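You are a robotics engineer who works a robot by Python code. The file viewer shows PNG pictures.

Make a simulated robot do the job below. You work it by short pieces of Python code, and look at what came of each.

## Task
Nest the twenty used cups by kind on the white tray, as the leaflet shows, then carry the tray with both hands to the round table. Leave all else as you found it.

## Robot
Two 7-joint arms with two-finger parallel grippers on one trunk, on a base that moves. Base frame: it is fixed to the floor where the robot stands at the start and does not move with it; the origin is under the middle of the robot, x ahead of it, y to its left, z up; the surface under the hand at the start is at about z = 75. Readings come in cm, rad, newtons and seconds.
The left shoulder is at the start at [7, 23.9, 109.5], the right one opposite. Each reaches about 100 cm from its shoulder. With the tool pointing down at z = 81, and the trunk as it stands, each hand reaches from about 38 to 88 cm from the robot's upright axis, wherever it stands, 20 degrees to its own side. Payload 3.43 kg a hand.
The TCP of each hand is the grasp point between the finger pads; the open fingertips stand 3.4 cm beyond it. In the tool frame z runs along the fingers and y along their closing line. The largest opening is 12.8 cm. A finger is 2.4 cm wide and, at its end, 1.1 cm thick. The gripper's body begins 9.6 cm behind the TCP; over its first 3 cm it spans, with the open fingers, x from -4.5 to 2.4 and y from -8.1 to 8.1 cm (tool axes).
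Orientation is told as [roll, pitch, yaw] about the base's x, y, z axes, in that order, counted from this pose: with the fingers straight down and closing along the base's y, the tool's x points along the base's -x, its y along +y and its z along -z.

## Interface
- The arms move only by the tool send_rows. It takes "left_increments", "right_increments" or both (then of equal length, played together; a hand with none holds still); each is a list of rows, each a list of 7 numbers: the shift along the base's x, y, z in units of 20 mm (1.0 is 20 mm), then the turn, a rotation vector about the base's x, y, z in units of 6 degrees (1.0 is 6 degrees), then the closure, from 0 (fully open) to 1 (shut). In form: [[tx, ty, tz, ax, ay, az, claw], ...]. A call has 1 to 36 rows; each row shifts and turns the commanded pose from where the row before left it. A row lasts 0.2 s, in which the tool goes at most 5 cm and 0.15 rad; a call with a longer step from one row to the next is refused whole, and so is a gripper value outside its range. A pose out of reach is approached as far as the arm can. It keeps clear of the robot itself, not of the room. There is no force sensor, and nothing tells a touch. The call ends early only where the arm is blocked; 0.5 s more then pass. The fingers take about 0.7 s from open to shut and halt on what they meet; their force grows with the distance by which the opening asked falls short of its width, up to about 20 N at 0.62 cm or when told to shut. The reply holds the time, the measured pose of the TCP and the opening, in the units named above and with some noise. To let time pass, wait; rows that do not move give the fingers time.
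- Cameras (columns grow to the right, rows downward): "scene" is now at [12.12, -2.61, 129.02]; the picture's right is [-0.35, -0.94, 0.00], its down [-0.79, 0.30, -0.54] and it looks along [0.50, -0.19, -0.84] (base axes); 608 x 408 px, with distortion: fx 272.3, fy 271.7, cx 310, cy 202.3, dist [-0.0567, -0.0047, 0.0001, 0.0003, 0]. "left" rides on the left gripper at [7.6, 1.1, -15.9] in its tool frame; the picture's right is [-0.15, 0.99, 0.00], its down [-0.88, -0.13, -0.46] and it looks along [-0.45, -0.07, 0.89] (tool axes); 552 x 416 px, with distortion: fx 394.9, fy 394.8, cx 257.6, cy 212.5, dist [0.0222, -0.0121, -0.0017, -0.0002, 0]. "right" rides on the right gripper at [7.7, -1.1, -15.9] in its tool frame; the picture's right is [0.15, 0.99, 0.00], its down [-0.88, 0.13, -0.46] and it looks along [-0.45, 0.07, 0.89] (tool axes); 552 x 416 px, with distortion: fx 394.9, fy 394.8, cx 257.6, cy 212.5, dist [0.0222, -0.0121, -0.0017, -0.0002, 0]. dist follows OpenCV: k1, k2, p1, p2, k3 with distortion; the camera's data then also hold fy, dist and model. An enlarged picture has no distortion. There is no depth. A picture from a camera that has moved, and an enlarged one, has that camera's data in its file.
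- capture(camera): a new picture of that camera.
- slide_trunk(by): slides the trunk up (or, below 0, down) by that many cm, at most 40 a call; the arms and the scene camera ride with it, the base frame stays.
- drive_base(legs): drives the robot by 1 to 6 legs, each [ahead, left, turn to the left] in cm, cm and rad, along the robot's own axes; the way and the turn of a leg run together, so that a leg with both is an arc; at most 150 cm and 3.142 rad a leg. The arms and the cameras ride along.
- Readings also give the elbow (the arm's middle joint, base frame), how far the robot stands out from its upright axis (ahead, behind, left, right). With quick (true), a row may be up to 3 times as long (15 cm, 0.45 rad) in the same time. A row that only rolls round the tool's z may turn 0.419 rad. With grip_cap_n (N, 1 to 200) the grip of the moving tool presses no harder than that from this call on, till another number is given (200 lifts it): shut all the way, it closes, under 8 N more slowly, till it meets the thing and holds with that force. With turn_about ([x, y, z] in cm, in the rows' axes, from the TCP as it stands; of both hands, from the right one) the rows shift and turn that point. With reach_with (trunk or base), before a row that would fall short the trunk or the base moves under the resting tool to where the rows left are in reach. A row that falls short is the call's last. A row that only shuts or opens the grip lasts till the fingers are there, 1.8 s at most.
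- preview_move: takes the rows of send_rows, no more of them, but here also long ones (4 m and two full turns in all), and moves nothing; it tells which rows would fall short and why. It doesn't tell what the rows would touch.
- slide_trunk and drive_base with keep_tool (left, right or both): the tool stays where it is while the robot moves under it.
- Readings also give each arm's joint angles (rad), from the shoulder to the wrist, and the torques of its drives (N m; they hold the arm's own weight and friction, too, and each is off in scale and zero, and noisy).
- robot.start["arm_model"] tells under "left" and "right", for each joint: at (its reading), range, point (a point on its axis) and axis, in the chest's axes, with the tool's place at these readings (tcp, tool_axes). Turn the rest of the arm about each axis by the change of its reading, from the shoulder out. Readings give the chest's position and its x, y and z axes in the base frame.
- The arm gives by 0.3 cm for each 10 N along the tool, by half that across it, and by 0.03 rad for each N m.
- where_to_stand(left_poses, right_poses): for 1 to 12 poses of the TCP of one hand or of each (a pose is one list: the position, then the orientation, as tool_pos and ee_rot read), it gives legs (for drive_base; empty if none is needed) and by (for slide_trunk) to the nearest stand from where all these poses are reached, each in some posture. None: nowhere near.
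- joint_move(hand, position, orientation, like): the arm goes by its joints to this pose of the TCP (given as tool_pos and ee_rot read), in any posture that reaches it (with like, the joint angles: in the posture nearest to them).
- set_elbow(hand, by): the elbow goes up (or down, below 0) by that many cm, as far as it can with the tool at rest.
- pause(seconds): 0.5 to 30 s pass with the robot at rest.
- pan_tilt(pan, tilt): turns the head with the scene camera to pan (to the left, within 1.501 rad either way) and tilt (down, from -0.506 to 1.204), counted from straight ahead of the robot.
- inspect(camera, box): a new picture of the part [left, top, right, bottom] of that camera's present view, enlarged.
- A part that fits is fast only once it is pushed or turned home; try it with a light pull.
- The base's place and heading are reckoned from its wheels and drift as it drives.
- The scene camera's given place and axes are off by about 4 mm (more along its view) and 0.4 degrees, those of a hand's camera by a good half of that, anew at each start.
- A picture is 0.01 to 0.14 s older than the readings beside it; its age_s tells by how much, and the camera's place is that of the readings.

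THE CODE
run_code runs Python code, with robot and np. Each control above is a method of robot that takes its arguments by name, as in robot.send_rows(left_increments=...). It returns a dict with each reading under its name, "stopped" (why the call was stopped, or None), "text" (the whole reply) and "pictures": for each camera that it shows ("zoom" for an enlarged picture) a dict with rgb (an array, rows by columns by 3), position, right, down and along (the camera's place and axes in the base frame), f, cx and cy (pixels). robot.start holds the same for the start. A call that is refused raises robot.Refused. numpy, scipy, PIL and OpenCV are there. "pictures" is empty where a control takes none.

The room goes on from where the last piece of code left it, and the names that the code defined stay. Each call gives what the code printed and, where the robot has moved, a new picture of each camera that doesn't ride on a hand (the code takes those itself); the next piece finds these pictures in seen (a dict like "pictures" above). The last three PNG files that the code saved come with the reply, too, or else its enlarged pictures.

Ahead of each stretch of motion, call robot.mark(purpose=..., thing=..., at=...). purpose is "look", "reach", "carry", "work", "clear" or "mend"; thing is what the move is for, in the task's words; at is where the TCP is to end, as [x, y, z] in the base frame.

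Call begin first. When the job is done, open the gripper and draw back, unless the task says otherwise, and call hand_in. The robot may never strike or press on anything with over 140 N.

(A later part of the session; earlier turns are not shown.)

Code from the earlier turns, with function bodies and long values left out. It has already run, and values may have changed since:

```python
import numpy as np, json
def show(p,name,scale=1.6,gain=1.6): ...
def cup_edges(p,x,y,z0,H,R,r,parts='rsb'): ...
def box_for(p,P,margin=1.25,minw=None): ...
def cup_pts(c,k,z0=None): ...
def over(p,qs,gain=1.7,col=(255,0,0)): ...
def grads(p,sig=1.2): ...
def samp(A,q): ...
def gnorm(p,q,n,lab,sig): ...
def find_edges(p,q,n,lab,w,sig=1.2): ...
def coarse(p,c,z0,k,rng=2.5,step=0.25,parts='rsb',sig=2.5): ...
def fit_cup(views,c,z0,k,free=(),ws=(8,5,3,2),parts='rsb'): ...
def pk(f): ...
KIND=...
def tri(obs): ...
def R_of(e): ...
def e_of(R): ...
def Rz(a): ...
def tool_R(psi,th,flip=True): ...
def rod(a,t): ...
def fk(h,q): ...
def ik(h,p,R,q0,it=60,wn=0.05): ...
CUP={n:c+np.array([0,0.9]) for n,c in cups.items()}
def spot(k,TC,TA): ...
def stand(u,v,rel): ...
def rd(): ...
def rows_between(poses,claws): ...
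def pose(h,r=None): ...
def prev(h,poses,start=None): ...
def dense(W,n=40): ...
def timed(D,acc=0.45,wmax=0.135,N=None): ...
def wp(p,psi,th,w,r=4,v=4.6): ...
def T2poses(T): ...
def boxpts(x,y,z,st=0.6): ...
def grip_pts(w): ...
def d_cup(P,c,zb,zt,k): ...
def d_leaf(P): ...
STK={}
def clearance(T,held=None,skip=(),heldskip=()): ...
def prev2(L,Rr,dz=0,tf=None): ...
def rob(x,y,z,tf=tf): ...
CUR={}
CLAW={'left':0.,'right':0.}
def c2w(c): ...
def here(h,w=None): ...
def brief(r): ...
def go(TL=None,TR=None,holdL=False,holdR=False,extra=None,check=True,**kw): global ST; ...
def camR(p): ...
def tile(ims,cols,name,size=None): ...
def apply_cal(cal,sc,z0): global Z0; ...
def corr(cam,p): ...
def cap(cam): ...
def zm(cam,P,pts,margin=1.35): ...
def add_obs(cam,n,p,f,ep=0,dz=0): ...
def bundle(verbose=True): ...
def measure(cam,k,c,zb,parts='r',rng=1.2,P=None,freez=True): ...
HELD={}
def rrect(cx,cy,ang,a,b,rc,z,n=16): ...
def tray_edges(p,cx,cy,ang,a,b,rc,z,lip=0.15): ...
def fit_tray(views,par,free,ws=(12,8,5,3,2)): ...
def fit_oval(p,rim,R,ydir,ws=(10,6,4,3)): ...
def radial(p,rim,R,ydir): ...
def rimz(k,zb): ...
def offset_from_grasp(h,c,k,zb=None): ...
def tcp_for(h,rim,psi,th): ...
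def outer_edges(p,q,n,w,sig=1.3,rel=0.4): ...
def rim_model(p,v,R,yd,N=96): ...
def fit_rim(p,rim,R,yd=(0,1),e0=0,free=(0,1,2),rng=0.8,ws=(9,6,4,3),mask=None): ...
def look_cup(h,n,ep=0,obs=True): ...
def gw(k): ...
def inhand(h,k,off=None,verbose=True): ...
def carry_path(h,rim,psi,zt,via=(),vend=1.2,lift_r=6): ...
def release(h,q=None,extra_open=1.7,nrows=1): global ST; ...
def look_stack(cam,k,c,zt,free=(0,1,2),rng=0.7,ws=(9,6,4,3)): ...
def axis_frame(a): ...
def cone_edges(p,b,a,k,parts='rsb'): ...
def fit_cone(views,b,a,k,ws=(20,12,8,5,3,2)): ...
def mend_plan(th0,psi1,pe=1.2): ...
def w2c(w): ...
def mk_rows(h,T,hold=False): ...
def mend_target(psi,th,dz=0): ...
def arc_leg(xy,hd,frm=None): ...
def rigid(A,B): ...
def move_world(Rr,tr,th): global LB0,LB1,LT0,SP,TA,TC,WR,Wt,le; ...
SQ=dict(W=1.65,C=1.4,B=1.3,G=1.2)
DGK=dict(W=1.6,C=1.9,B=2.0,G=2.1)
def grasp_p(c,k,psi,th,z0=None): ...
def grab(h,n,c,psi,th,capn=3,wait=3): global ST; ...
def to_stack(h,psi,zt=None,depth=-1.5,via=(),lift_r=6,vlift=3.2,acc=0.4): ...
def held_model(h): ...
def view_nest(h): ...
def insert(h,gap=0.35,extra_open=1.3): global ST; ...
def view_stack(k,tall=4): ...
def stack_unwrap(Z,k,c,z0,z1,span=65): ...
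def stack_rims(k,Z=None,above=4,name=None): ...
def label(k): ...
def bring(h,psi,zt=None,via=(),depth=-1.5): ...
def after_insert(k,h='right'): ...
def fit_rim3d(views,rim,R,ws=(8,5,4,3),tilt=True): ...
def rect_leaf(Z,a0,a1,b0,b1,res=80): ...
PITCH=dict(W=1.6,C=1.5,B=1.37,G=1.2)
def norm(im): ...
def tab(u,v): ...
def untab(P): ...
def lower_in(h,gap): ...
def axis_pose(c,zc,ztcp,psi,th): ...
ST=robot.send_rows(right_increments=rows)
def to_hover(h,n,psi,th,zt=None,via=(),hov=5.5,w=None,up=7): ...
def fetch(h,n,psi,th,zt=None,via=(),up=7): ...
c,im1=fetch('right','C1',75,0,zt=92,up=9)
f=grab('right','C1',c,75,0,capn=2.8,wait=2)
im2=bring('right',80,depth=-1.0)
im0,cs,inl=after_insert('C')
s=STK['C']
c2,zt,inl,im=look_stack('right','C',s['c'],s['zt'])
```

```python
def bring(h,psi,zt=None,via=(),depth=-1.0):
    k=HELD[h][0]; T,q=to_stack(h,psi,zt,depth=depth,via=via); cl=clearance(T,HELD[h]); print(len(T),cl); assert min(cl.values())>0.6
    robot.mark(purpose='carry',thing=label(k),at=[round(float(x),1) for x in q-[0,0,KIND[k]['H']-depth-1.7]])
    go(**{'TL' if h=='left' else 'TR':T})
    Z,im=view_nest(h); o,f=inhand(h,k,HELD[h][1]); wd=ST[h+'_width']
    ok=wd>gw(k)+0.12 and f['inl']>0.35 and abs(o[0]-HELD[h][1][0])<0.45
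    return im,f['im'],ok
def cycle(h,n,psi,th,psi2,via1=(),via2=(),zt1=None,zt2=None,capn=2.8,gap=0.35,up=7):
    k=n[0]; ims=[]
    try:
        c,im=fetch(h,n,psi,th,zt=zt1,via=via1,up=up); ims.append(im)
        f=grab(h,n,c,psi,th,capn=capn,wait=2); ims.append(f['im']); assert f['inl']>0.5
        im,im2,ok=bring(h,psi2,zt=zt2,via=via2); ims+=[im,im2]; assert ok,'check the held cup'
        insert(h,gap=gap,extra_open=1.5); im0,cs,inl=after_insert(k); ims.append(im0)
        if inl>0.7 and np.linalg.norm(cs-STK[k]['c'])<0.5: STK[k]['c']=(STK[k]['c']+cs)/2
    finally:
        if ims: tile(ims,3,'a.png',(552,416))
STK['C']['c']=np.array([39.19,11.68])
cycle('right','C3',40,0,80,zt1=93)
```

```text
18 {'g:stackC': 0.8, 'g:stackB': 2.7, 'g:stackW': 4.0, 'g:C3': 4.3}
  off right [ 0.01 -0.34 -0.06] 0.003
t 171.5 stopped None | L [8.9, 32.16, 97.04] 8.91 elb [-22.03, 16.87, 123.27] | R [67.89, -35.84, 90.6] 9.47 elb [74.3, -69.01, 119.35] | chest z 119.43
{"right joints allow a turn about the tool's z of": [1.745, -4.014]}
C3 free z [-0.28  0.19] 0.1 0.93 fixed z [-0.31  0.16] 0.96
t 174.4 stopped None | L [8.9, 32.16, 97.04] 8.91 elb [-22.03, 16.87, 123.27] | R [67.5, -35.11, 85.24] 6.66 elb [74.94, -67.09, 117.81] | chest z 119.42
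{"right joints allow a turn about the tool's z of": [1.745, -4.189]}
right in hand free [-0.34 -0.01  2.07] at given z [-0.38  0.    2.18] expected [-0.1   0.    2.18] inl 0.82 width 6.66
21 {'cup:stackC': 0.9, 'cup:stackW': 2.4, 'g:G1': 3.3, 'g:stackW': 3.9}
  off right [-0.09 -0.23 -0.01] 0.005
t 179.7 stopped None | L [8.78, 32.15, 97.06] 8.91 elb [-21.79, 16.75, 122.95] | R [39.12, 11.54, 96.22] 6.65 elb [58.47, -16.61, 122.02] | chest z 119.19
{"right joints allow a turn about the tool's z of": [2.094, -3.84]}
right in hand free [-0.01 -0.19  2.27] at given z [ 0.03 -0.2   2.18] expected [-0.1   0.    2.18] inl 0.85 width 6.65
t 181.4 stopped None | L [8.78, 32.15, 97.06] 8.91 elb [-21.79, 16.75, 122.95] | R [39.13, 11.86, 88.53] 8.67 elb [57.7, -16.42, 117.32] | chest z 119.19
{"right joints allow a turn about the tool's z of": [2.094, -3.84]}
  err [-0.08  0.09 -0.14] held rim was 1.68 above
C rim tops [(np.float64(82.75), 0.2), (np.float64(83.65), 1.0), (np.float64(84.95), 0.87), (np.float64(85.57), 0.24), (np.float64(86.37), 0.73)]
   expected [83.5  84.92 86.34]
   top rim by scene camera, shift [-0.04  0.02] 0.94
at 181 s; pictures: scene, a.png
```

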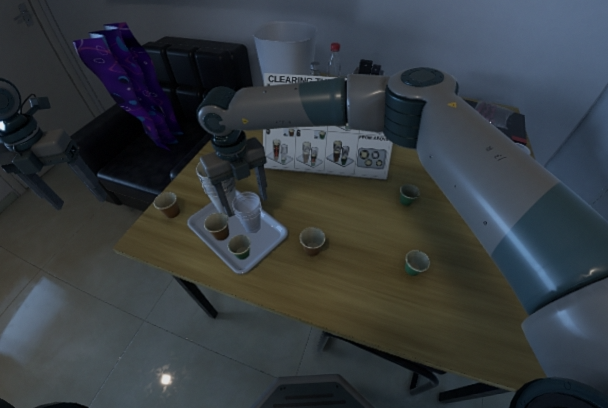

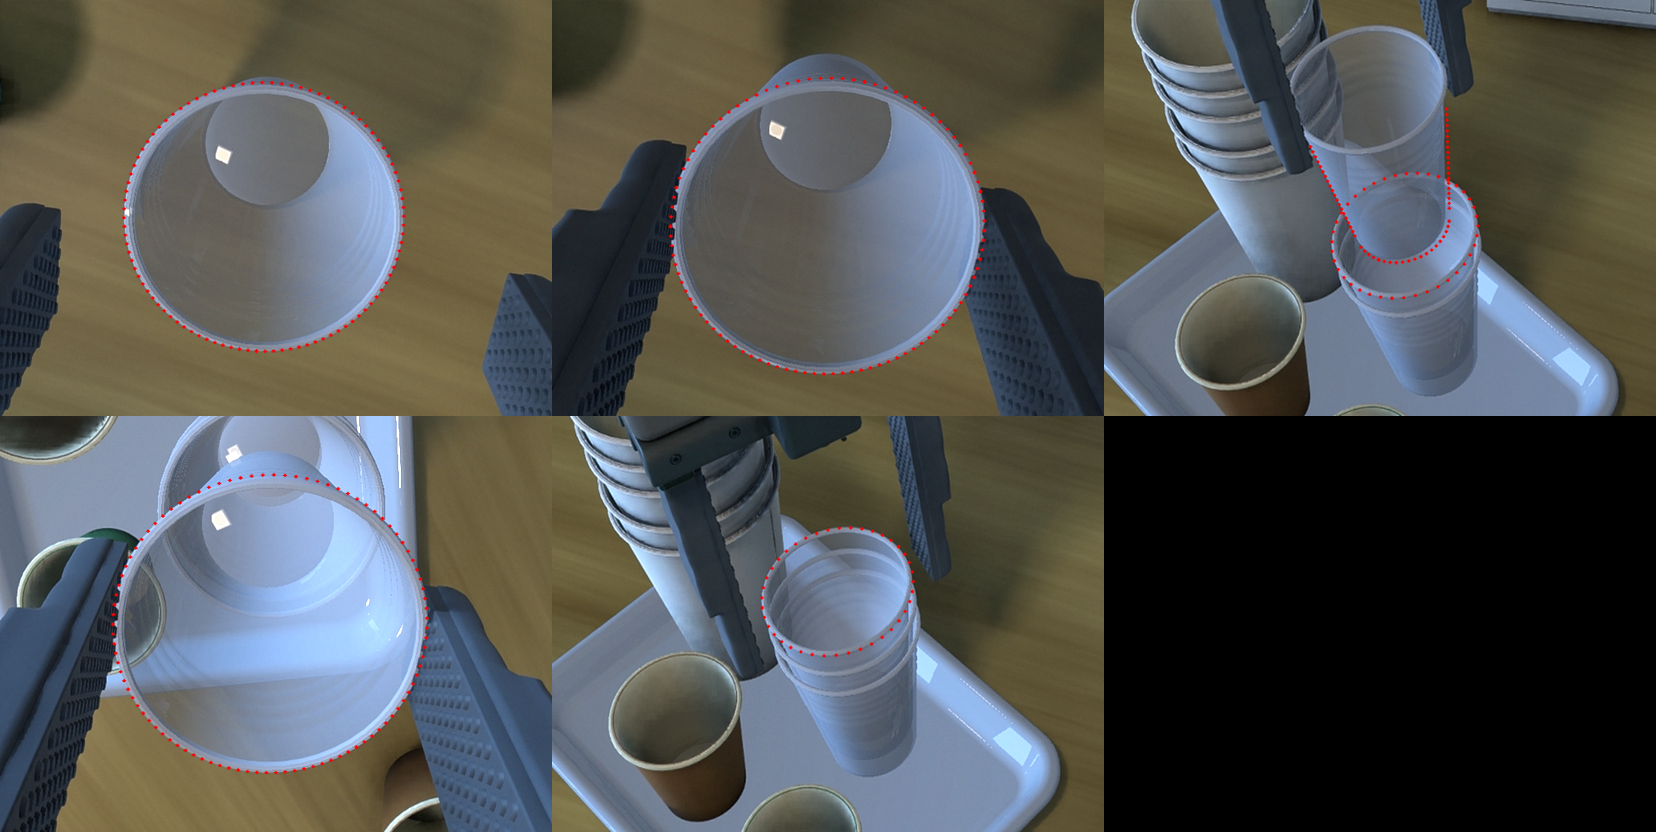

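```python
cycle('right','C4',15,0,75,zt1=93)
```

```text
22 {'g:stackC': 0.7, 'g:stackB': 3.9, 'g:stackW': 3.9, 'g:C4': 4.3}
t 187.0 stopped None | L [8.87, 32.03, 96.97] 8.91 elb [-21.68, 16.96, 123.18] | R [76.53, -56.41, 90.76] 9.51 elb [60.42, -86.39, 117.46] | chest z 119.61
{"right joints allow a turn about the tool's z of": [2.094, -3.84]}
C4 free z [-0.45  0.37] 0.09 0.91 fixed z [-0.49  0.36] 0.95
t 190.0 stopped None | L [8.87, 32.03, 96.97] 8.91 elb [-21.59, 17.2, 123.43] | R [75.99, -55.92, 85.16] 6.59 elb [61.72, -85.22, 117.59] | chest z 119.93
{"right joints allow a turn about the tool's z of": [1.92, -3.84]}
right in hand free [-0.01 -0.07  2.06] at given z [-0.02 -0.07  2.1 ] expected [-0.08  0.    2.1 ] inl 0.89 width 6.59
26 {'cup:stackC': 0.9, 'cup:stackW': 2.7, 'g:stackW': 3.7, 'g:table': 6.8}
t 196.2 stopped None | L [8.83, 32.17, 97.03] 8.91 elb [-21.75, 16.84, 123.56] | R [39.18, 11.97, 97.62] 6.59 elb [58.16, -16.68, 123.57] | chest z 119.77
{"right joints allow a turn about the tool's z of": [2.094, -3.84]}
right in hand free [-0.06 -0.07  2.  ] at given z [-0.1  -0.06  2.1 ] expected [-0.08  0.    2.1 ] inl 0.82 width 6.59
t 197.9 stopped None | L [8.83, 32.17, 97.03] 8.91 elb [-21.75, 16.84, 123.56] | R [39.28, 11.65, 90.06] 8.62 elb [57.93, -15.95, 118.76] | chest z 119.77
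{"right joints allow a turn about the tool's z of": [2.094, -3.84]}
  err [ 0.09 -0.12 -0.03] held rim was 1.76 above
C rim tops [(np.float64(83.51), 1.0), (np.float64(84.01), 0.22), (np.float64(84.93), 0.89), (np.float64(85.43), 0.25), (np.float64(86.27), 0.71), (np.float64(87.67), 0.62)]
   expected [83.5  84.92 86.34 87.76]
   top rim by scene camera, shift [ 0.03 -0.11] 0.92
at 198 s; pictures: scene, a.png
```

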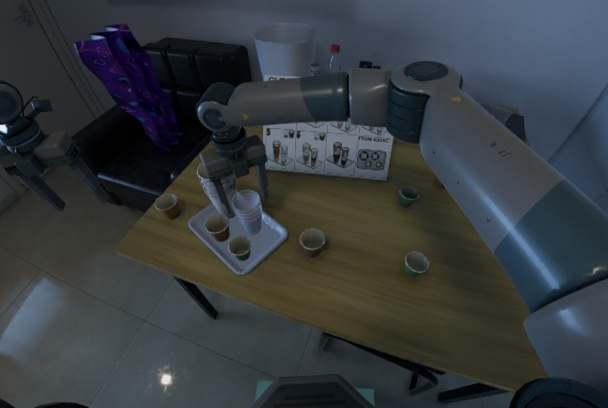

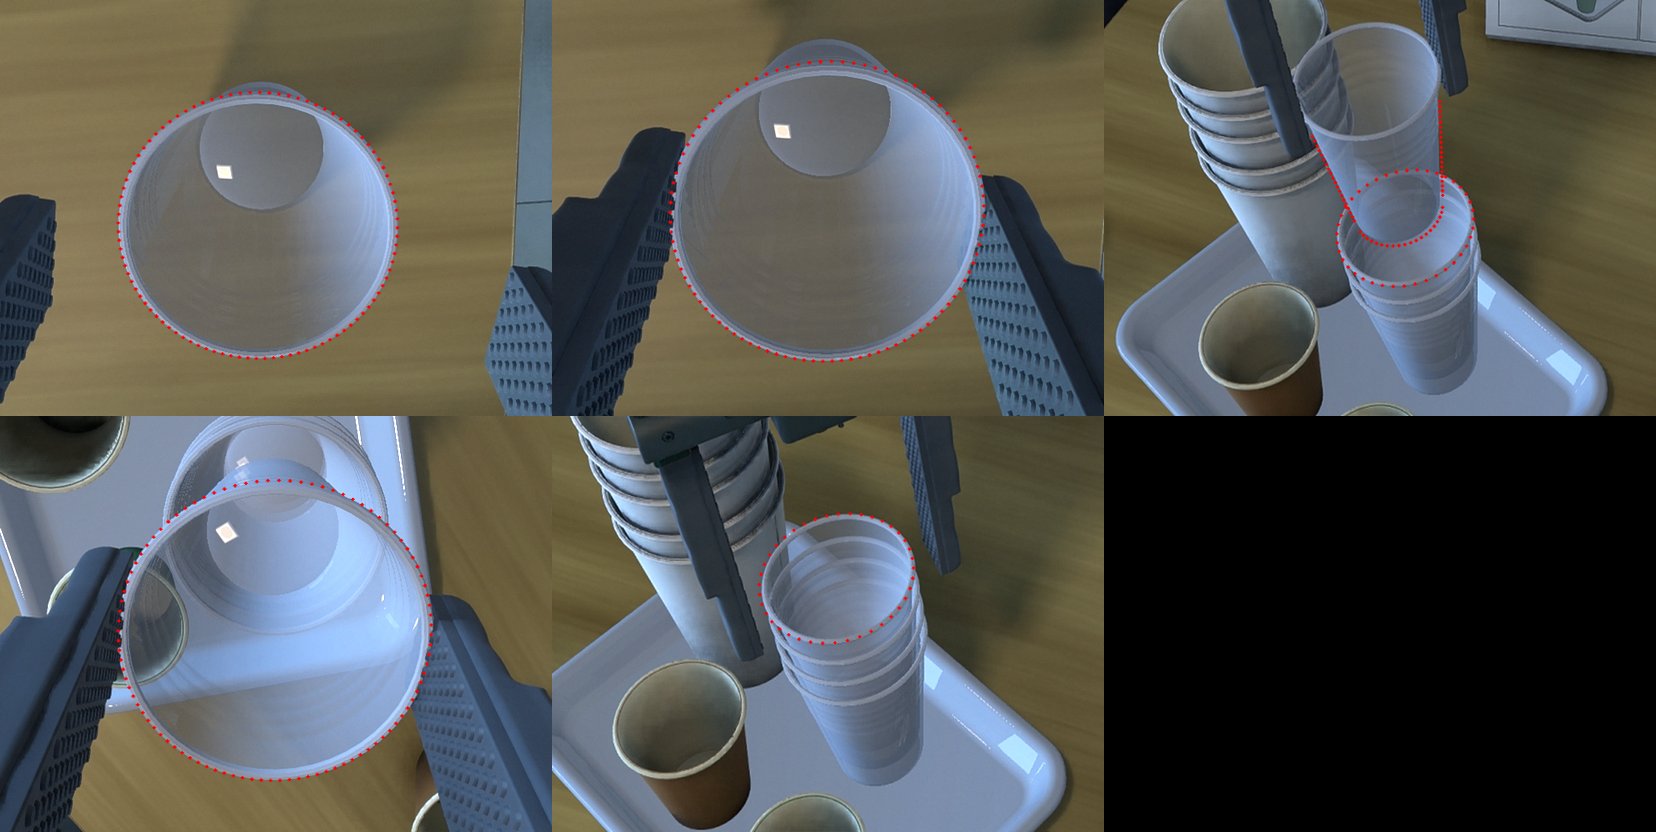

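```python
cycle('right','C5',25,5,75,zt1=94)
```

```text
21 {'g:stackC': 0.7, 'g:stackW': 3.7, 'g:C5': 4.2, 'g:stackB': 5.4}
  off right [-0.    0.19 -0.17] 0.006
t 203.1 stopped None | L [8.83, 32.02, 97.06] 8.91 elb [-21.75, 16.84, 123.56] | R [94.42, -32.84, 90.49] 9.49 elb [75.73, -62.99, 119.34] | chest z 119.96
{"right joints allow a turn about the tool's z of": [2.269, -3.665]}
C5 free z [-0.32  0.05] 0.05 1.0 fixed z [-0.33  0.04] 1.0
t 206.1 stopped None | L [8.83, 32.03, 97.06] 8.91 elb [-21.75, 16.84, 123.56] | R [94.12, -33.07, 85.22] 6.59 elb [76.05, -62.62, 118.35] | chest z 120.0
{"right joints allow a turn about the tool's z of": [2.269, -3.665]}
right in hand free [-0.2   0.12  2.07] at given z [-0.24  0.12  2.14] expected [0.01 0.   2.17] inl 0.97 width 6.59
25 {'cup:stackC': 0.9, 'cup:stackW': 2.9, 'g:stackW': 4.4, 'g:table': 6.8}
t 212.1 stopped None | L [8.75, 32.17, 96.97] 8.91 elb [-21.75, 16.84, 123.56] | R [39.01, 11.52, 99.19] 6.6 elb [59.42, -17.72, 124.75] | chest z 119.8
{"right joints allow a turn about the tool's z of": [1.92, -4.014]}
right in hand free [0.04 0.05 2.2 ] at given z [0.05 0.05 2.17] expected [0.01 0.   2.17] inl 0.86 width 6.6
t 213.8 stopped None | L [8.75, 32.17, 96.96] 8.91 elb [-21.75, 16.84, 123.56] | R [39.26, 11.35, 91.63] 8.56 elb [59.4, -17.42, 120.3] | chest z 119.8
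{"right joints allow a turn about the tool's z of": [1.92, -4.014]}
  err [ 0.13 -0.09  0.02] held rim was 1.8 above
C rim tops [(np.float64(83.51), 1.0), (np.float64(84.91), 0.97), (np.float64(86.31), 0.87), (np.float64(87.65), 0.67), (np.float64(89.55), 0.61)]
   expected [83.5  84.92 86.34 87.76 89.18]
   top rim by scene camera, shift [0.25 0.31] 0.95
at 214 s; pictures: scene, a.png
```

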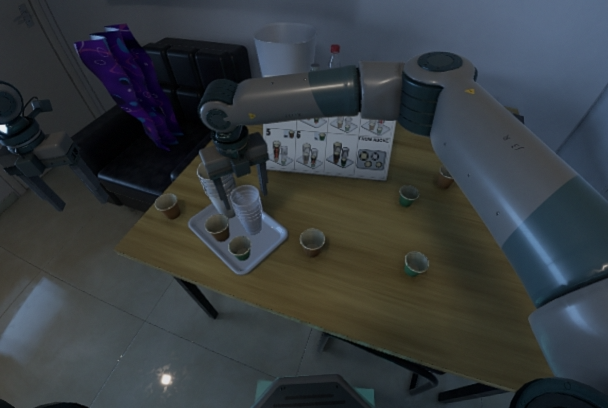

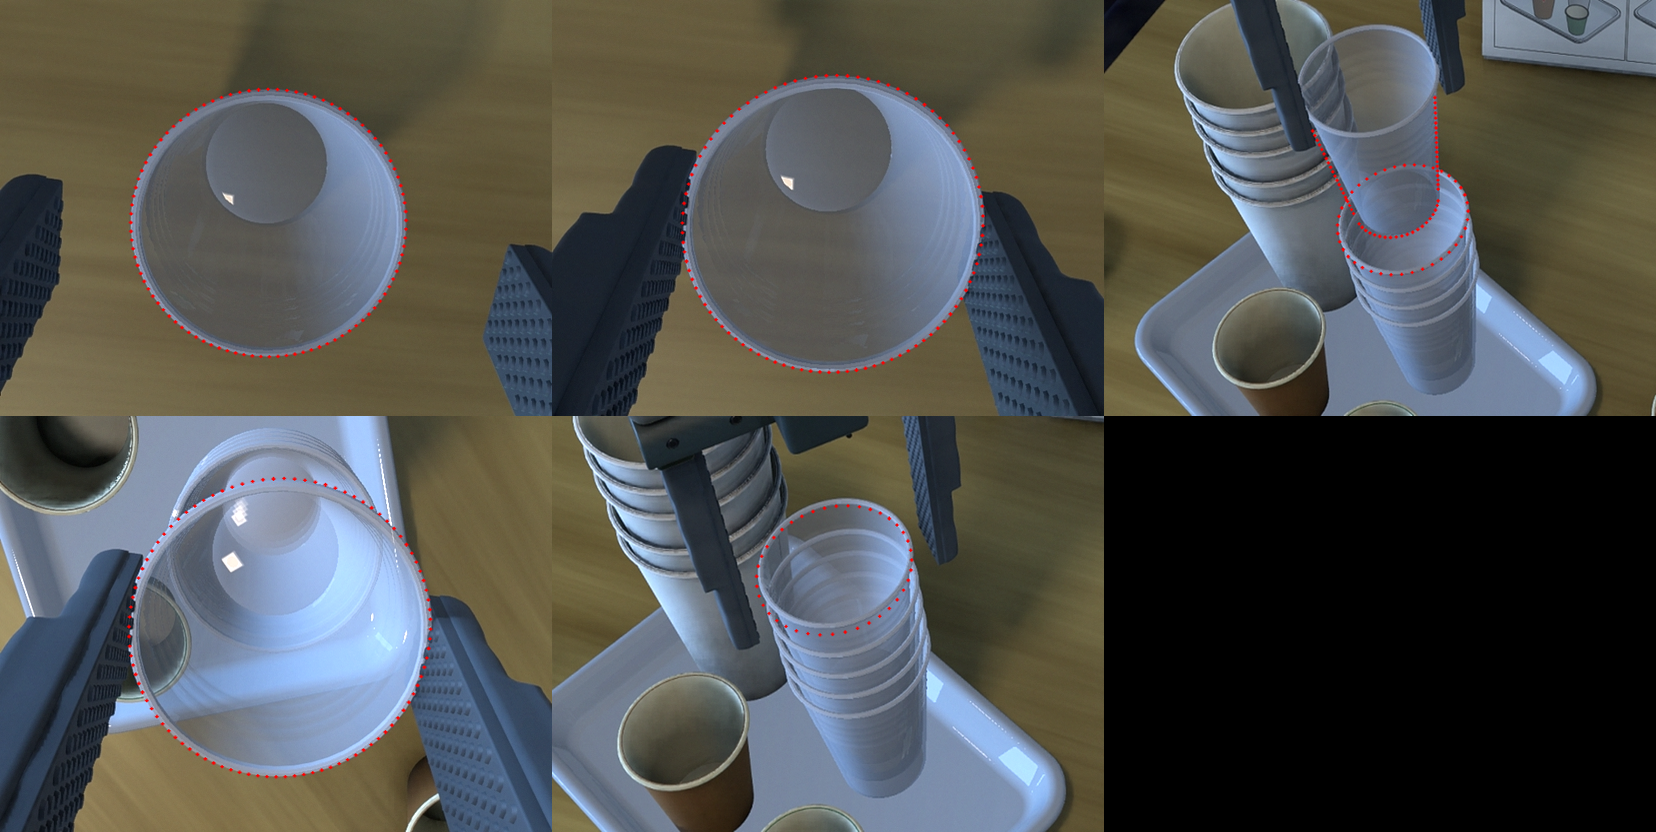

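```python
robot.mark(purpose='work',thing='fifth clear cup pressed home',at=[39.2,11.4,91.1])
cw=w2c(gw('C'))
ST=robot.send_rows(right_increments=[[0,0,0,0,0,0,cw]]*3,grip_cap_n=2.8); CLAW['right']=cw; brief(ST)
Z=view_stack('C',3); zs,imu=stack_rims('C',Z,3)
ST=robot.send_rows(right_increments=[[0,0,-0.12,0,0,0,cw]]*2+[[0,0,0,0,0,0,cw]]); brief(ST)
Z=view_stack('C',3); zs,imu=stack_rims('C',Z,3); show(Z,'a.png',2,1.8)
```

```text
t 216.0 stopped None | L [8.75, 32.17, 96.96] 8.91 elb [-21.75, 16.84, 123.56] | R [39.26, 11.39, 91.6] 6.64 elb [59.57, -17.01, 120.1] | chest z 119.8
{"right joints allow a turn about the tool's z of": [1.92, -4.014]}
C rim tops [(np.float64(83.27), 1.0), (np.float64(84.69), 0.97), (np.float64(86.09), 0.84), (np.float64(87.49), 0.64), (np.float64(89.35), 0.56)]
t 217.6 stopped None | L [8.75, 32.15, 96.97] 8.91 elb [-21.75, 16.84, 123.56] | R [39.11, 11.3, 91.35] 6.74 elb [59.58, -17.21, 120.01] | chest z 119.8
{"right joints allow a turn about the tool's z of": [1.92, -4.014]}
C rim tops [(np.float64(83.17), 1.0), (np.float64(84.57), 0.99), (np.float64(85.97), 0.87), (np.float64(87.25), 0.71), (np.float64(87.79), 0.23), (np.float64(89.09), 0.62)]
at 218 s; pictures: scene, a.png
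```

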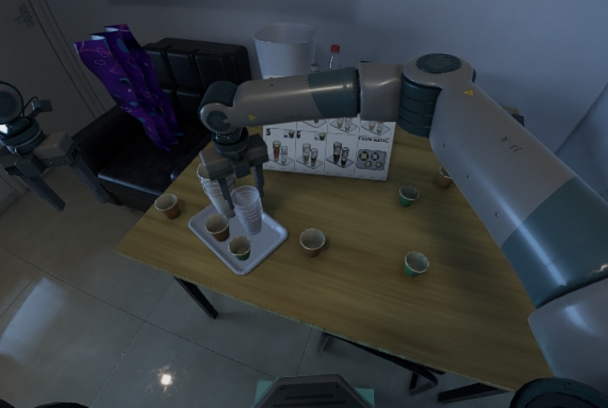

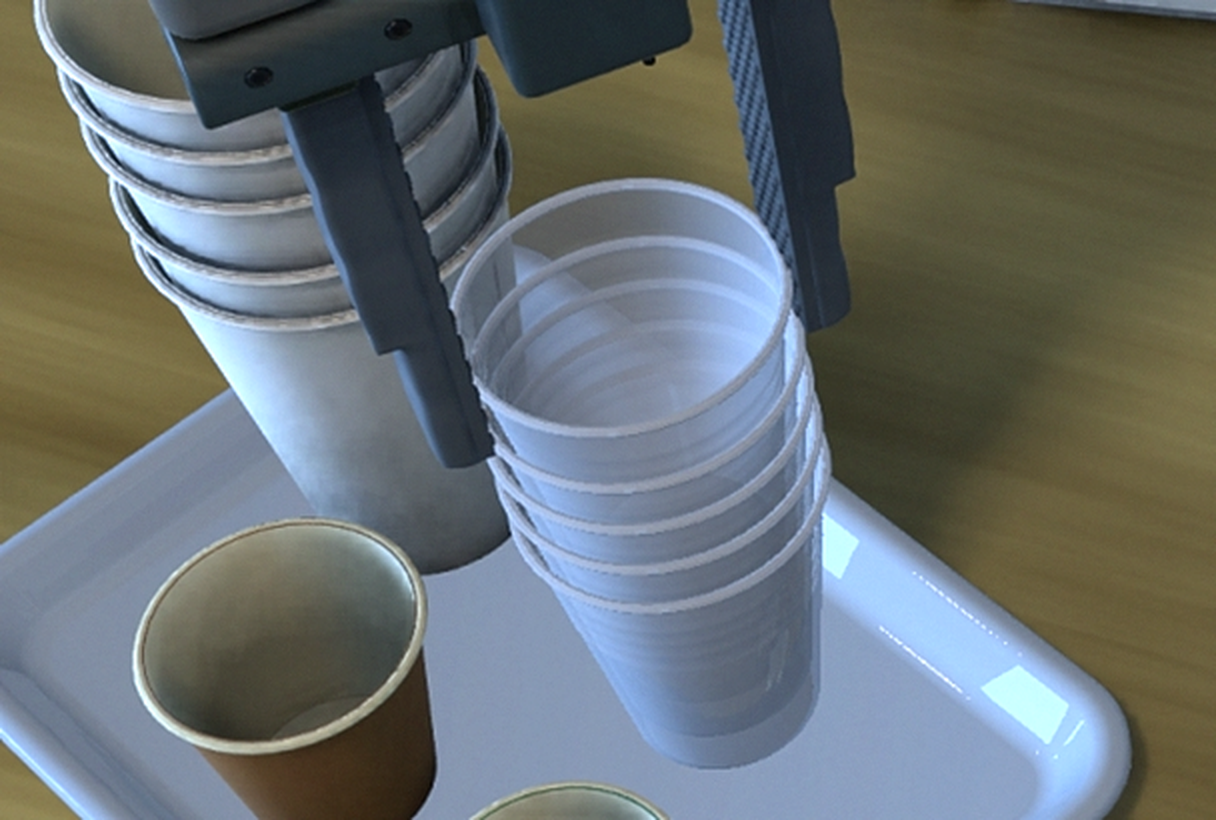

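```python
STK['C']['c']=np.array([39.15,11.58]); HELD['right']=('C',np.array([0,0,2.17]))
p0=pose('right')[0]; rimc=p0+tool_R(*CUR['right'])@HELD['right'][1]
q1=rimc+[0,0,1.0]-tool_R(90,5)@HELD['right'][1]
T=timed(dense([here('right'),wp(p0+[0,0,0.7],76,5,7,r=.3,v=.6),wp(q1,90,5,7,v=.6)]),wmax=0.09)
go(TR=T)
Z=view_stack('C',4); zs,imu=stack_rims('C',Z,3.5); show(Z,'a.png',2,1.8)
```

```text
off right [ 0.06 -0.   -0.39] 0.001
t 219.2 stopped None | L [8.75, 32.16, 96.95] 8.91 elb [-21.91, 16.9, 124.05] | R [39.22, 11.29, 91.96] 6.62 elb [59.75, -17.68, 120.49] | chest z 120.32
{"right joints allow a turn about the tool's z of": [2.269, -3.665]}
C rim tops [(np.float64(83.55), 1.0), (np.float64(84.93), 0.99), (np.float64(86.31), 0.88), (np.float64(87.65), 0.66), (np.float64(90.09), 0.54)]
at 219 s; pictures: scene, a.png
```

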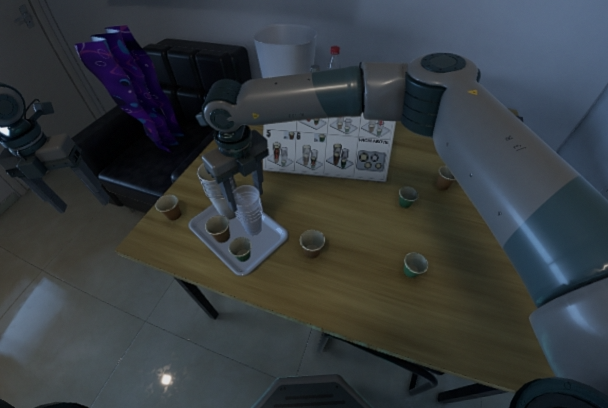

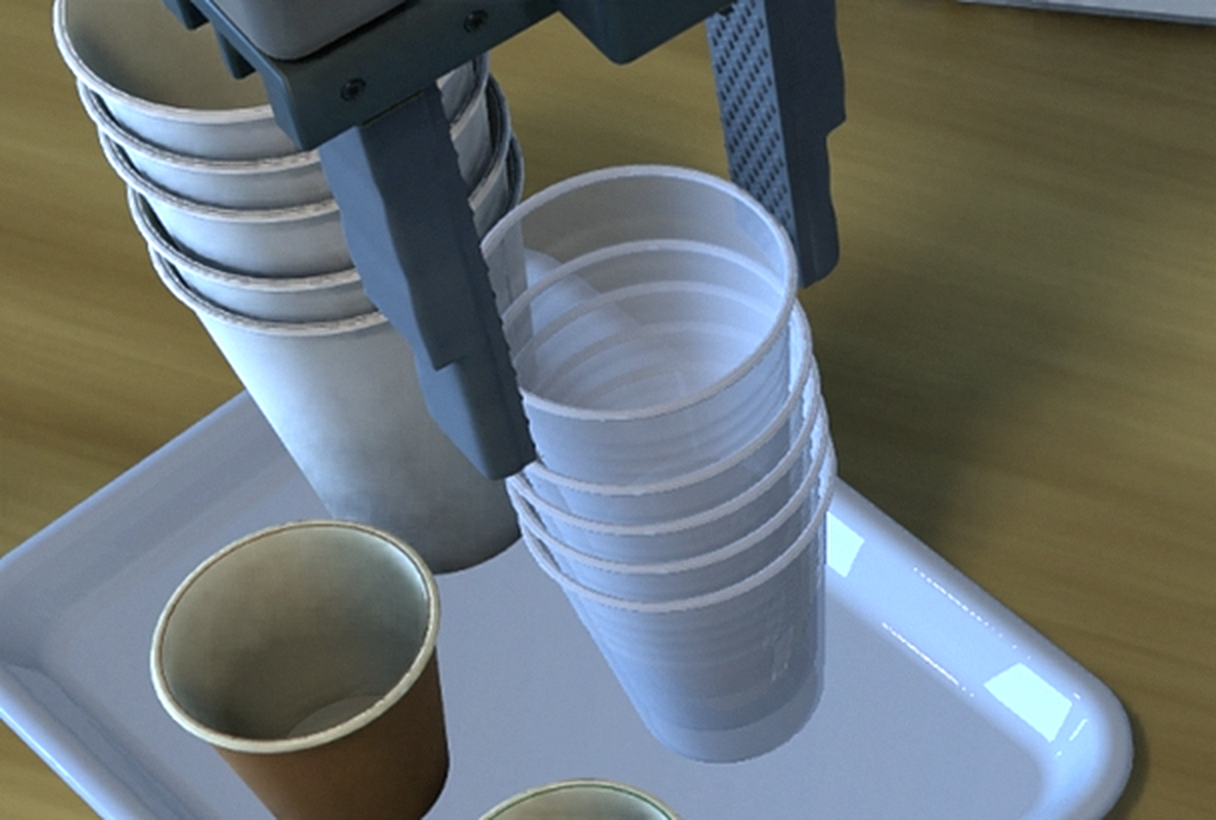

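```python
cw=w2c(2*KIND['C']['R']+1.5)
ST=robot.send_rows(right_increments=[[0,0.04,-0.12,0,0,0,CLAW['right']]]*2+[[0,0,0,0,0,0,CLAW['right']]]+[[0,0,0,0,0,0,cw]]*2); CLAW['right']=cw; HELD.pop('right'); brief(ST)
Z=view_stack('C',3); zs,imu=stack_rims('C',Z,3); show(Z,'a.png',2,1.8)
```

```text
t 220.4 stopped None | L [8.75, 32.17, 96.96] 8.91 elb [-21.91, 16.9, 124.05] | R [39.31, 11.4, 91.55] 8.66 elb [60.01, -17.57, 120.23] | chest z 120.31
{"right joints allow a turn about the tool's z of": [2.269, -3.665]}
C rim tops [(np.float64(83.73), 1.0), (np.float64(85.11), 0.96), (np.float64(86.51), 0.84), (np.float64(87.01), 0.22), (np.float64(87.91), 0.67), (np.float64(89.25), 0.63)]
at 220 s; pictures: scene, a.png
```

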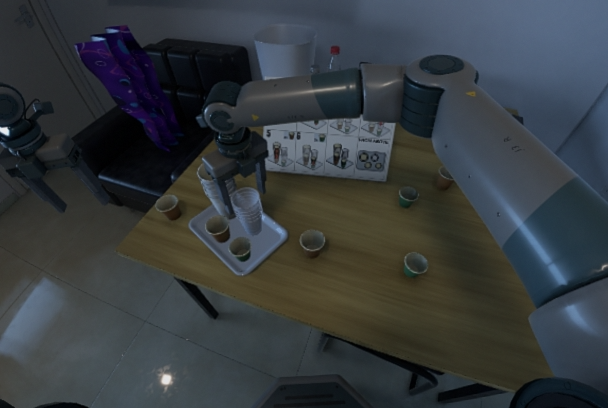

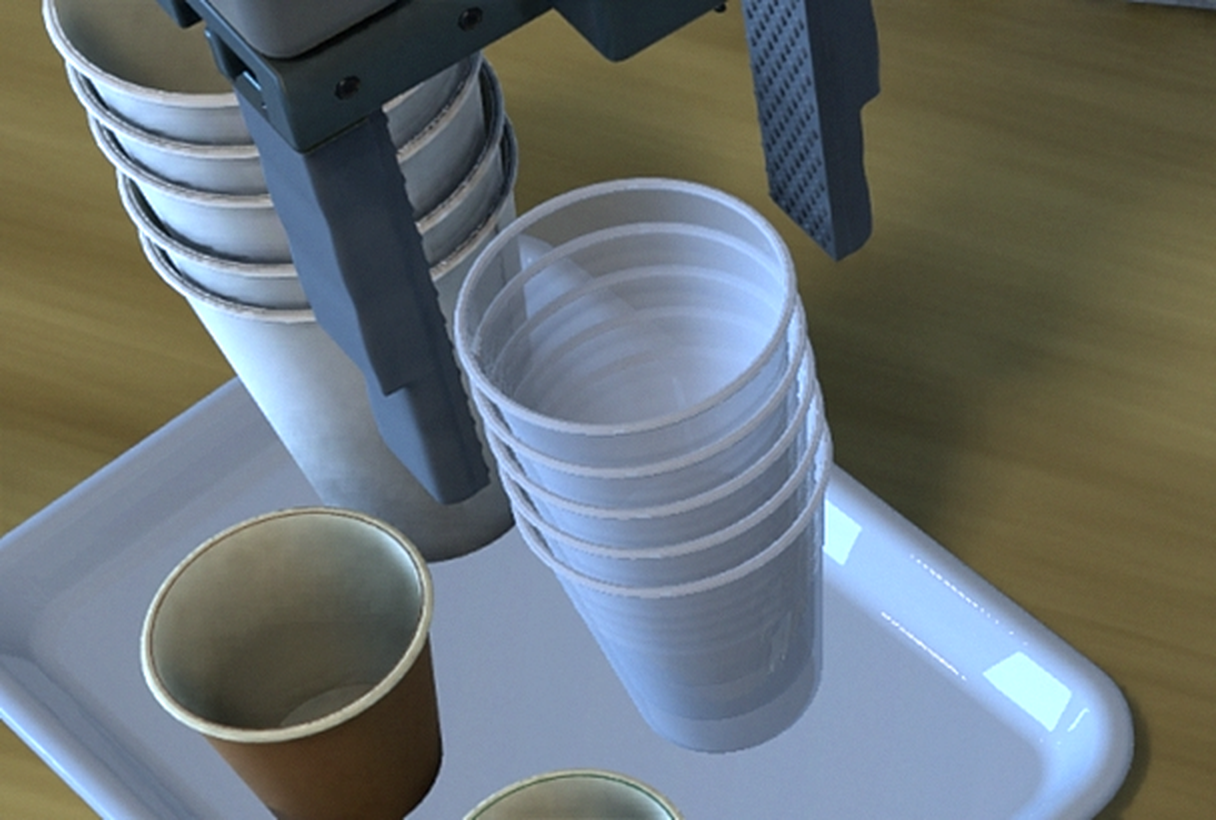

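```python
robot.mark(purpose='work',thing='light pull on the fifth clear cup',at=[39.3,11.4,92.4])
cw=w2c(gw('C'))
ST=robot.send_rows(right_increments=[[0,0,-0.1,0,0,0,CLAW['right']]]+[[0,0,0,0,0,0,cw]]*3,grip_cap_n=2.8); CLAW['right']=cw; brief(ST)
ST=robot.send_rows(right_increments=[[0,0,0.2,0,0,0,cw]]*2+[[0,0,0,0,0,0,cw]]); brief(ST)
Z=view_stack('C',3); zs,imu=stack_rims('C',Z,3); show(Z,'a.png',2,1.8)
```

```text
t 222.7 stopped None | L [8.76, 32.17, 96.97] 8.91 elb [-21.91, 16.9, 124.05] | R [39.28, 11.37, 91.33] 6.68 elb [59.72, -17.73, 119.91] | chest z 120.31
{"right joints allow a turn about the tool's z of": [2.269, -3.665]}
t 223.6 stopped None | L [8.75, 32.17, 96.96] 8.91 elb [-21.91, 16.9, 124.05] | R [39.15, 11.44, 92.03] 6.68 elb [59.79, -17.7, 120.32] | chest z 120.31
{"right joints allow a turn about the tool's z of": [2.269, -3.665]}
C rim tops [(np.float64(83.67), 1.0), (np.float64(85.07), 0.96), (np.float64(86.47), 0.88), (np.float64(87.85), 0.68), (np.float64(88.73), 0.21), (np.float64(90.05), 0.58)]
at 224 s; pictures: scene, a.png
```

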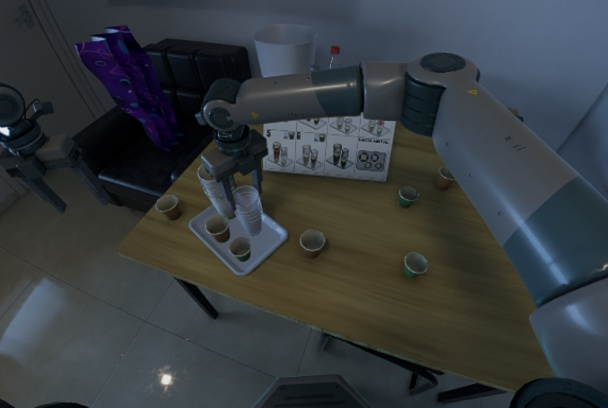

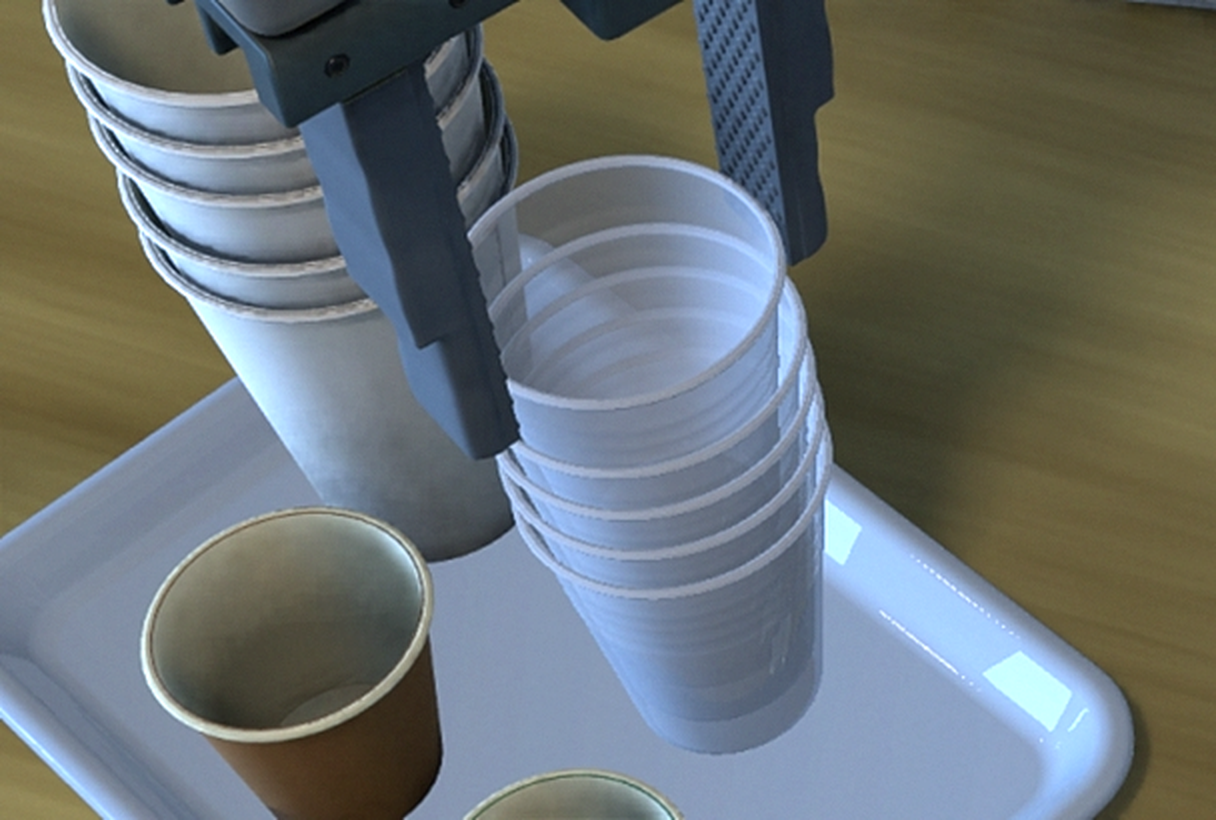

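```python
cw=w2c(2*KIND['C']['R']+1.5)
robot.mark(purpose='clear',thing='fifth clear cup',at=[39.2,11.4,91.4])
ST=robot.send_rows(right_increments=[[0.02,0,-0.15,0,0,0,CLAW['right']]]*2+[[0,0,0,0,0,0,CLAW['right']]]+[[0,0,0,0,0,0,cw]]*2); CLAW['right']=cw; brief(ST)
s=STK['C']; s['zt']=s['zb']+KIND['C']['H']+4*1.39; PITCH['C']=1.39
Z=view_stack('C',3); zs,imu=stack_rims('C',Z,3)
v,inl,qq=fit_rim(Z,[*s['c'],s['zt']-0.11],KIND['C']['R'],free=(0,1),rng=0.5,ws=(4,3,2)); print(v,inl)
c2,zt,inl,im=look_stack('right','C',s['c'],s['zt'],free=(0,1)); tile([over(Z,qq),im],2,'a.png',(828,560))
```

```text
t 224.8 stopped None | L [8.76, 32.17, 96.96] 8.91 elb [-21.91, 16.9, 124.05] | R [39.27, 11.4, 91.57] 8.55 elb [59.63, -17.47, 120.22] | chest z 120.31
{"right joints allow a turn about the tool's z of": [2.269, -3.665]}
C rim tops [(np.float64(83.67), 1.0), (np.float64(85.07), 0.96), (np.float64(86.47), 0.86), (np.float64(86.99), 0.23), (np.float64(87.85), 0.69), (np.float64(89.23), 0.61)]
[39.3  11.69 88.95  0.  ] 0.875
right stack C [39.24 11.39] shift [ 0.09 -0.19] top 89.06 expected 89.06 inl 0.49
at 225 s; pictures: scene, a.png
```

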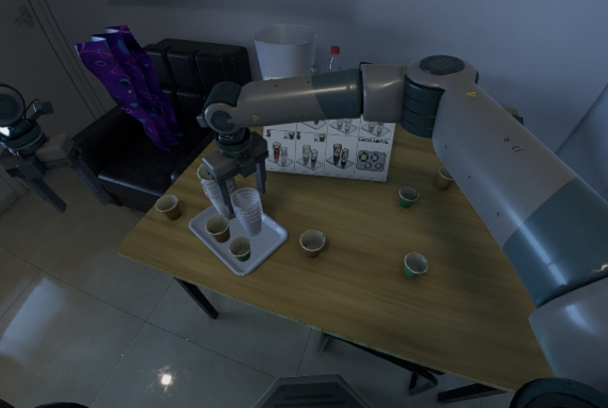

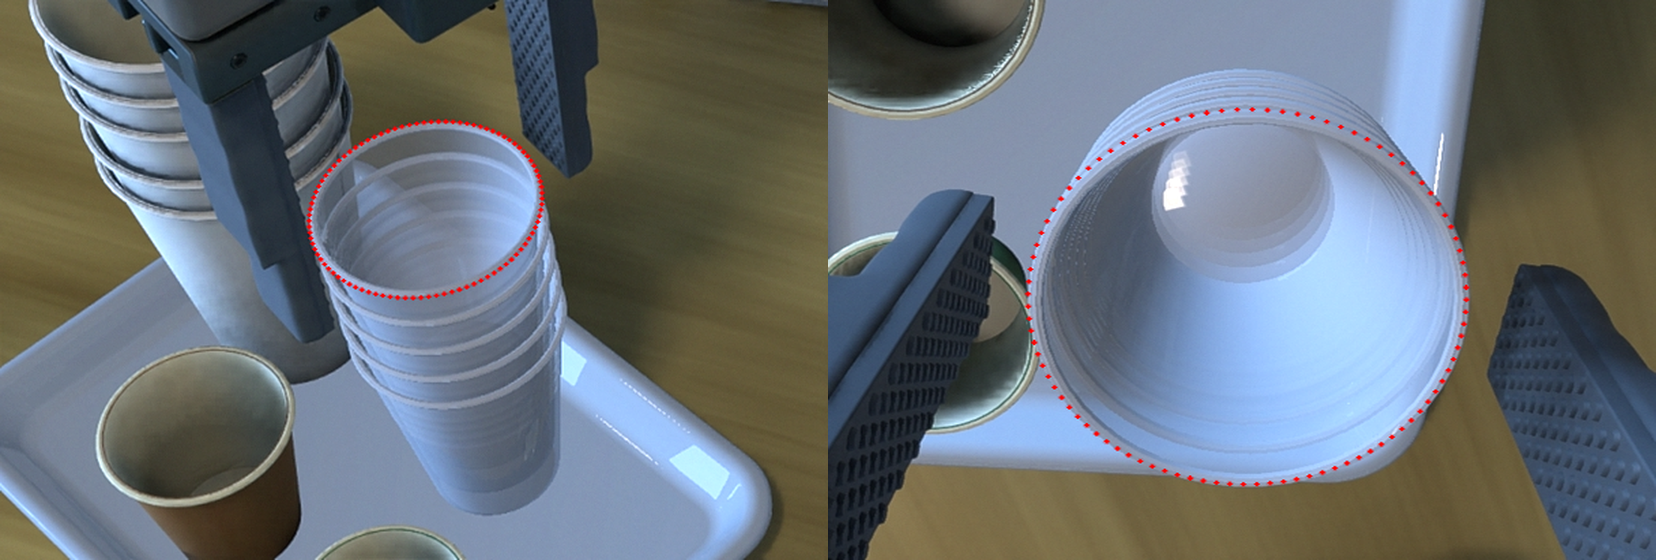

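```python
STK['C']['c']=np.array([39.26,11.6])
def cycle(h,n,psi,th,psi2,via1=(),via2=(),zt1=None,zt2=None,capn=2.8,gap=0.35,up=7):
    k=n[0]; ims=[]
    try:
        c,im=fetch(h,n,psi,th,zt=zt1,via=via1,up=up); ims.append(im)
        f=grab(h,n,c,psi,th,capn=capn,wait=2); ims.append(f['im']); assert f['inl']>0.5
        im,im2,ok=bring(h,psi2,zt=zt2,via=via2); ims+=[im,im2]; assert ok,'check the held cup'
        insert(h,gap=gap,extra_open=1.5); im0,cs,inl=after_insert(k); ims.append(im0)
    finally:
        if ims: tile(ims,3,'a.png',(552,416))
cycle('right','C6',16,40,82,zt1=94,via1=[wp([75,-14,97],50,25,9,r=20)],via2=[(75,-14,50)],gap=0.25)
```

```text
25 {'g:stackC': 0.7, 'g:C6': 3.8, 'g:stackW': 4.8, 'g:stackB': 7.1}
t 230.9 stopped None | L [8.87, 32.07, 97.09] 8.91 elb [-22.04, 16.65, 123.08] | R [119.31, -29.36, 90.11] 9.48 elb [77.31, -52.59, 115.62] | chest z 119.42
{"right joints allow a turn about the tool's z of": [2.443, -3.665]}
C6 free z [-0.1   0.05] 0.16 0.98 fixed z [-0.05  0.04] 0.64
t 233.7 stopped None | L [8.88, 32.07, 97.09] 8.91 elb [-22.04, 16.65, 123.08] | R [119.24, -29.54, 84.57] 6.67 elb [76.53, -51.09, 112.55] | chest z 119.42
{"right joints allow a turn about the tool's z of": [2.443, -3.665]}
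right in hand free [ 0.04 -0.01  1.98] at given z [ 0.03 -0.    1.99] expected [0.06 0.   2.01] inl 1.0 width 6.67
29 {'cup:stackC': 0.9, 'cup:stackW': 3.2, 'g:stackW': 5.9, 'g:table': 6.3}
  off right [-0.05 -0.28 -0.03] 0.01
t 240.5 stopped None | L [8.82, 32.16, 97.03] 8.91 elb [-21.75, 16.72, 122.9] | R [39.02, 9.99, 99.67] 6.67 elb [65.94, -22.62, 121.73] | chest z 119.09
{"right joints allow a turn about the tool's z of": [2.443, -3.665]}
right in hand free [ 0.13 -0.08  1.99] at given z [ 0.1  -0.08  2.05] expected [0.06 0.   2.01] inl 0.88 width 6.67
t 242.2 stopped None | L [8.82, 32.17, 97.02] 8.91 elb [-21.75, 16.72, 122.9] | R [39.0, 10.41, 92.85] 8.69 elb [65.17, -22.13, 117.09] | chest z 119.18
{"right joints allow a turn about the tool's z of": [2.443, -5.585]}
  err [-0.07  0.14  0.16] held rim was 2.23 above
C rim tops [(np.float64(83.6), 0.99), (np.float64(85.0), 1.0), (np.float64(86.42), 0.95), (np.float64(87.84), 0.8), (np.float64(89.14), 0.73), (np.float64(90.58), 0.67), (np.float64(92.2), 0.7)]
   expected [83.5  84.89 86.28 87.67 89.06 90.45]
   top rim by scene camera, shift [-0.01  0.56] 0.25
at 242 s; pictures: scene, a.png
```

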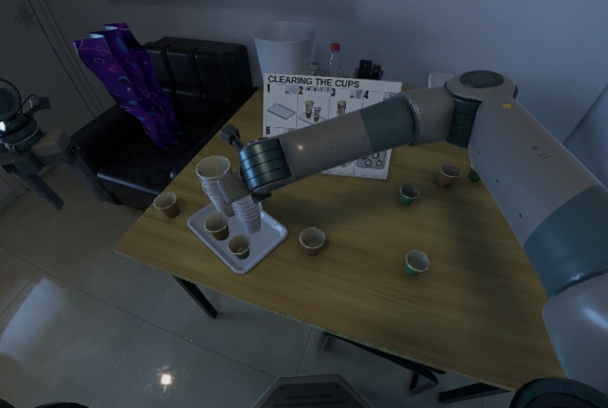

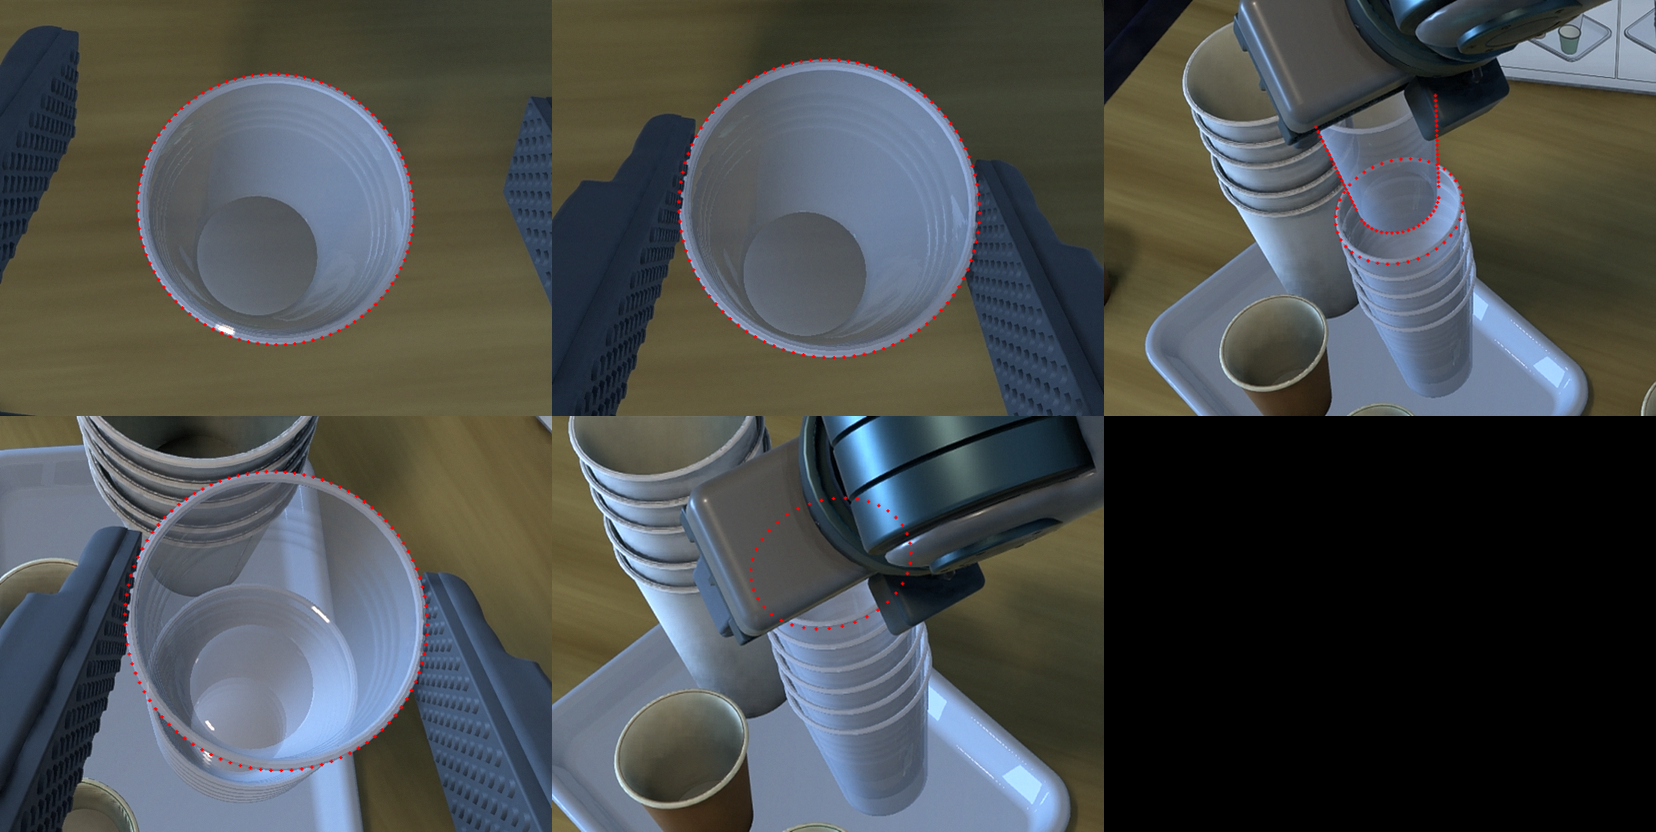

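```python
cB,zt,inl,im=look_stack('scene','B',STK['B']['c'],STK['B']['zt'],free=(0,1))
P=cap('scene'); p=zm('scene',P,cup_pts(STK['B']['c'],KIND['B'],STK['B']['zb'])); f=fit_cup([p],STK['B']['c'],STK['B']['zb'],KIND['B'],ws=(4,3,2)); print(f)
STK['B']['c']=(cB+np.array([f['x'],f['y']]))/2; print(STK['B']['c'],np.linalg.norm(STK['B']['c']-STK['W']['c']))
c,im1=fetch('right','B1',55,10,zt=91)
f=grab('right','B1',c,55,10,capn=2.8,wait=2); assert f['inl']>0.5
T,q=to_stack('right',12,depth=-1.0,via=[(29.5,2,20)]); print(len(T),clearance(T,HELD['right']))
tile([im1,f['im']],2,'a.png')
```

```text
scene stack B [31.26 15.61] shift [ 0.16 -0.29] top 81.28 expected 81.28 inl 0.86
{'x': np.float64(31.24463544063861), 'y': np.float64(15.603569012321472), 'z0': np.float64(75.26458855757407), 'H': np.float64(6.017967211857199), 'R': np.float64(3.222140599429307), 'r': np.float64(2.1018270987046557), 'inl': 0.8083333333333333}
[31.25 15.61] 8.63871399462395
11 {'g:stackC': 0.7, 'g:stackW': 3.6, 'g:B1': 4.2, 'g:stackB': 8.2}
t 244.7 stopped None | L [8.82, 32.19, 97.0] 8.91 elb [-21.98, 16.66, 123.11] | R [46.42, -5.17, 88.45] 8.74 elb [70.61, -29.47, 116.93] | chest z 119.44
{"right joints allow a turn about the tool's z of": [1.571, -4.712]}
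B1 free z [0.04 0.07] -0.18 1.0 fixed z [0.05 0.08] 0.61
t 248.1 stopped None | L [8.83, 32.17, 97.02] 8.91 elb [-21.98, 16.66, 123.11] | R [46.41, -5.38, 82.93] 5.82 elb [70.35, -29.51, 112.97] | chest z 119.44
{"right joints allow a turn about the tool's z of": [1.745, -4.887]}
right in hand free [-0.1   0.05  2.48] at given z [0.05 0.02 2.13] expected [0.1  0.   2.14] inl 0.86 width 5.82
14 {'cup:stackB': 0.9, 'cup:stackW': 1.2, 'cup:stackC': 1.6, 'g:stackW': 1.8}
at 248 s; pictures: scene, a.png
```

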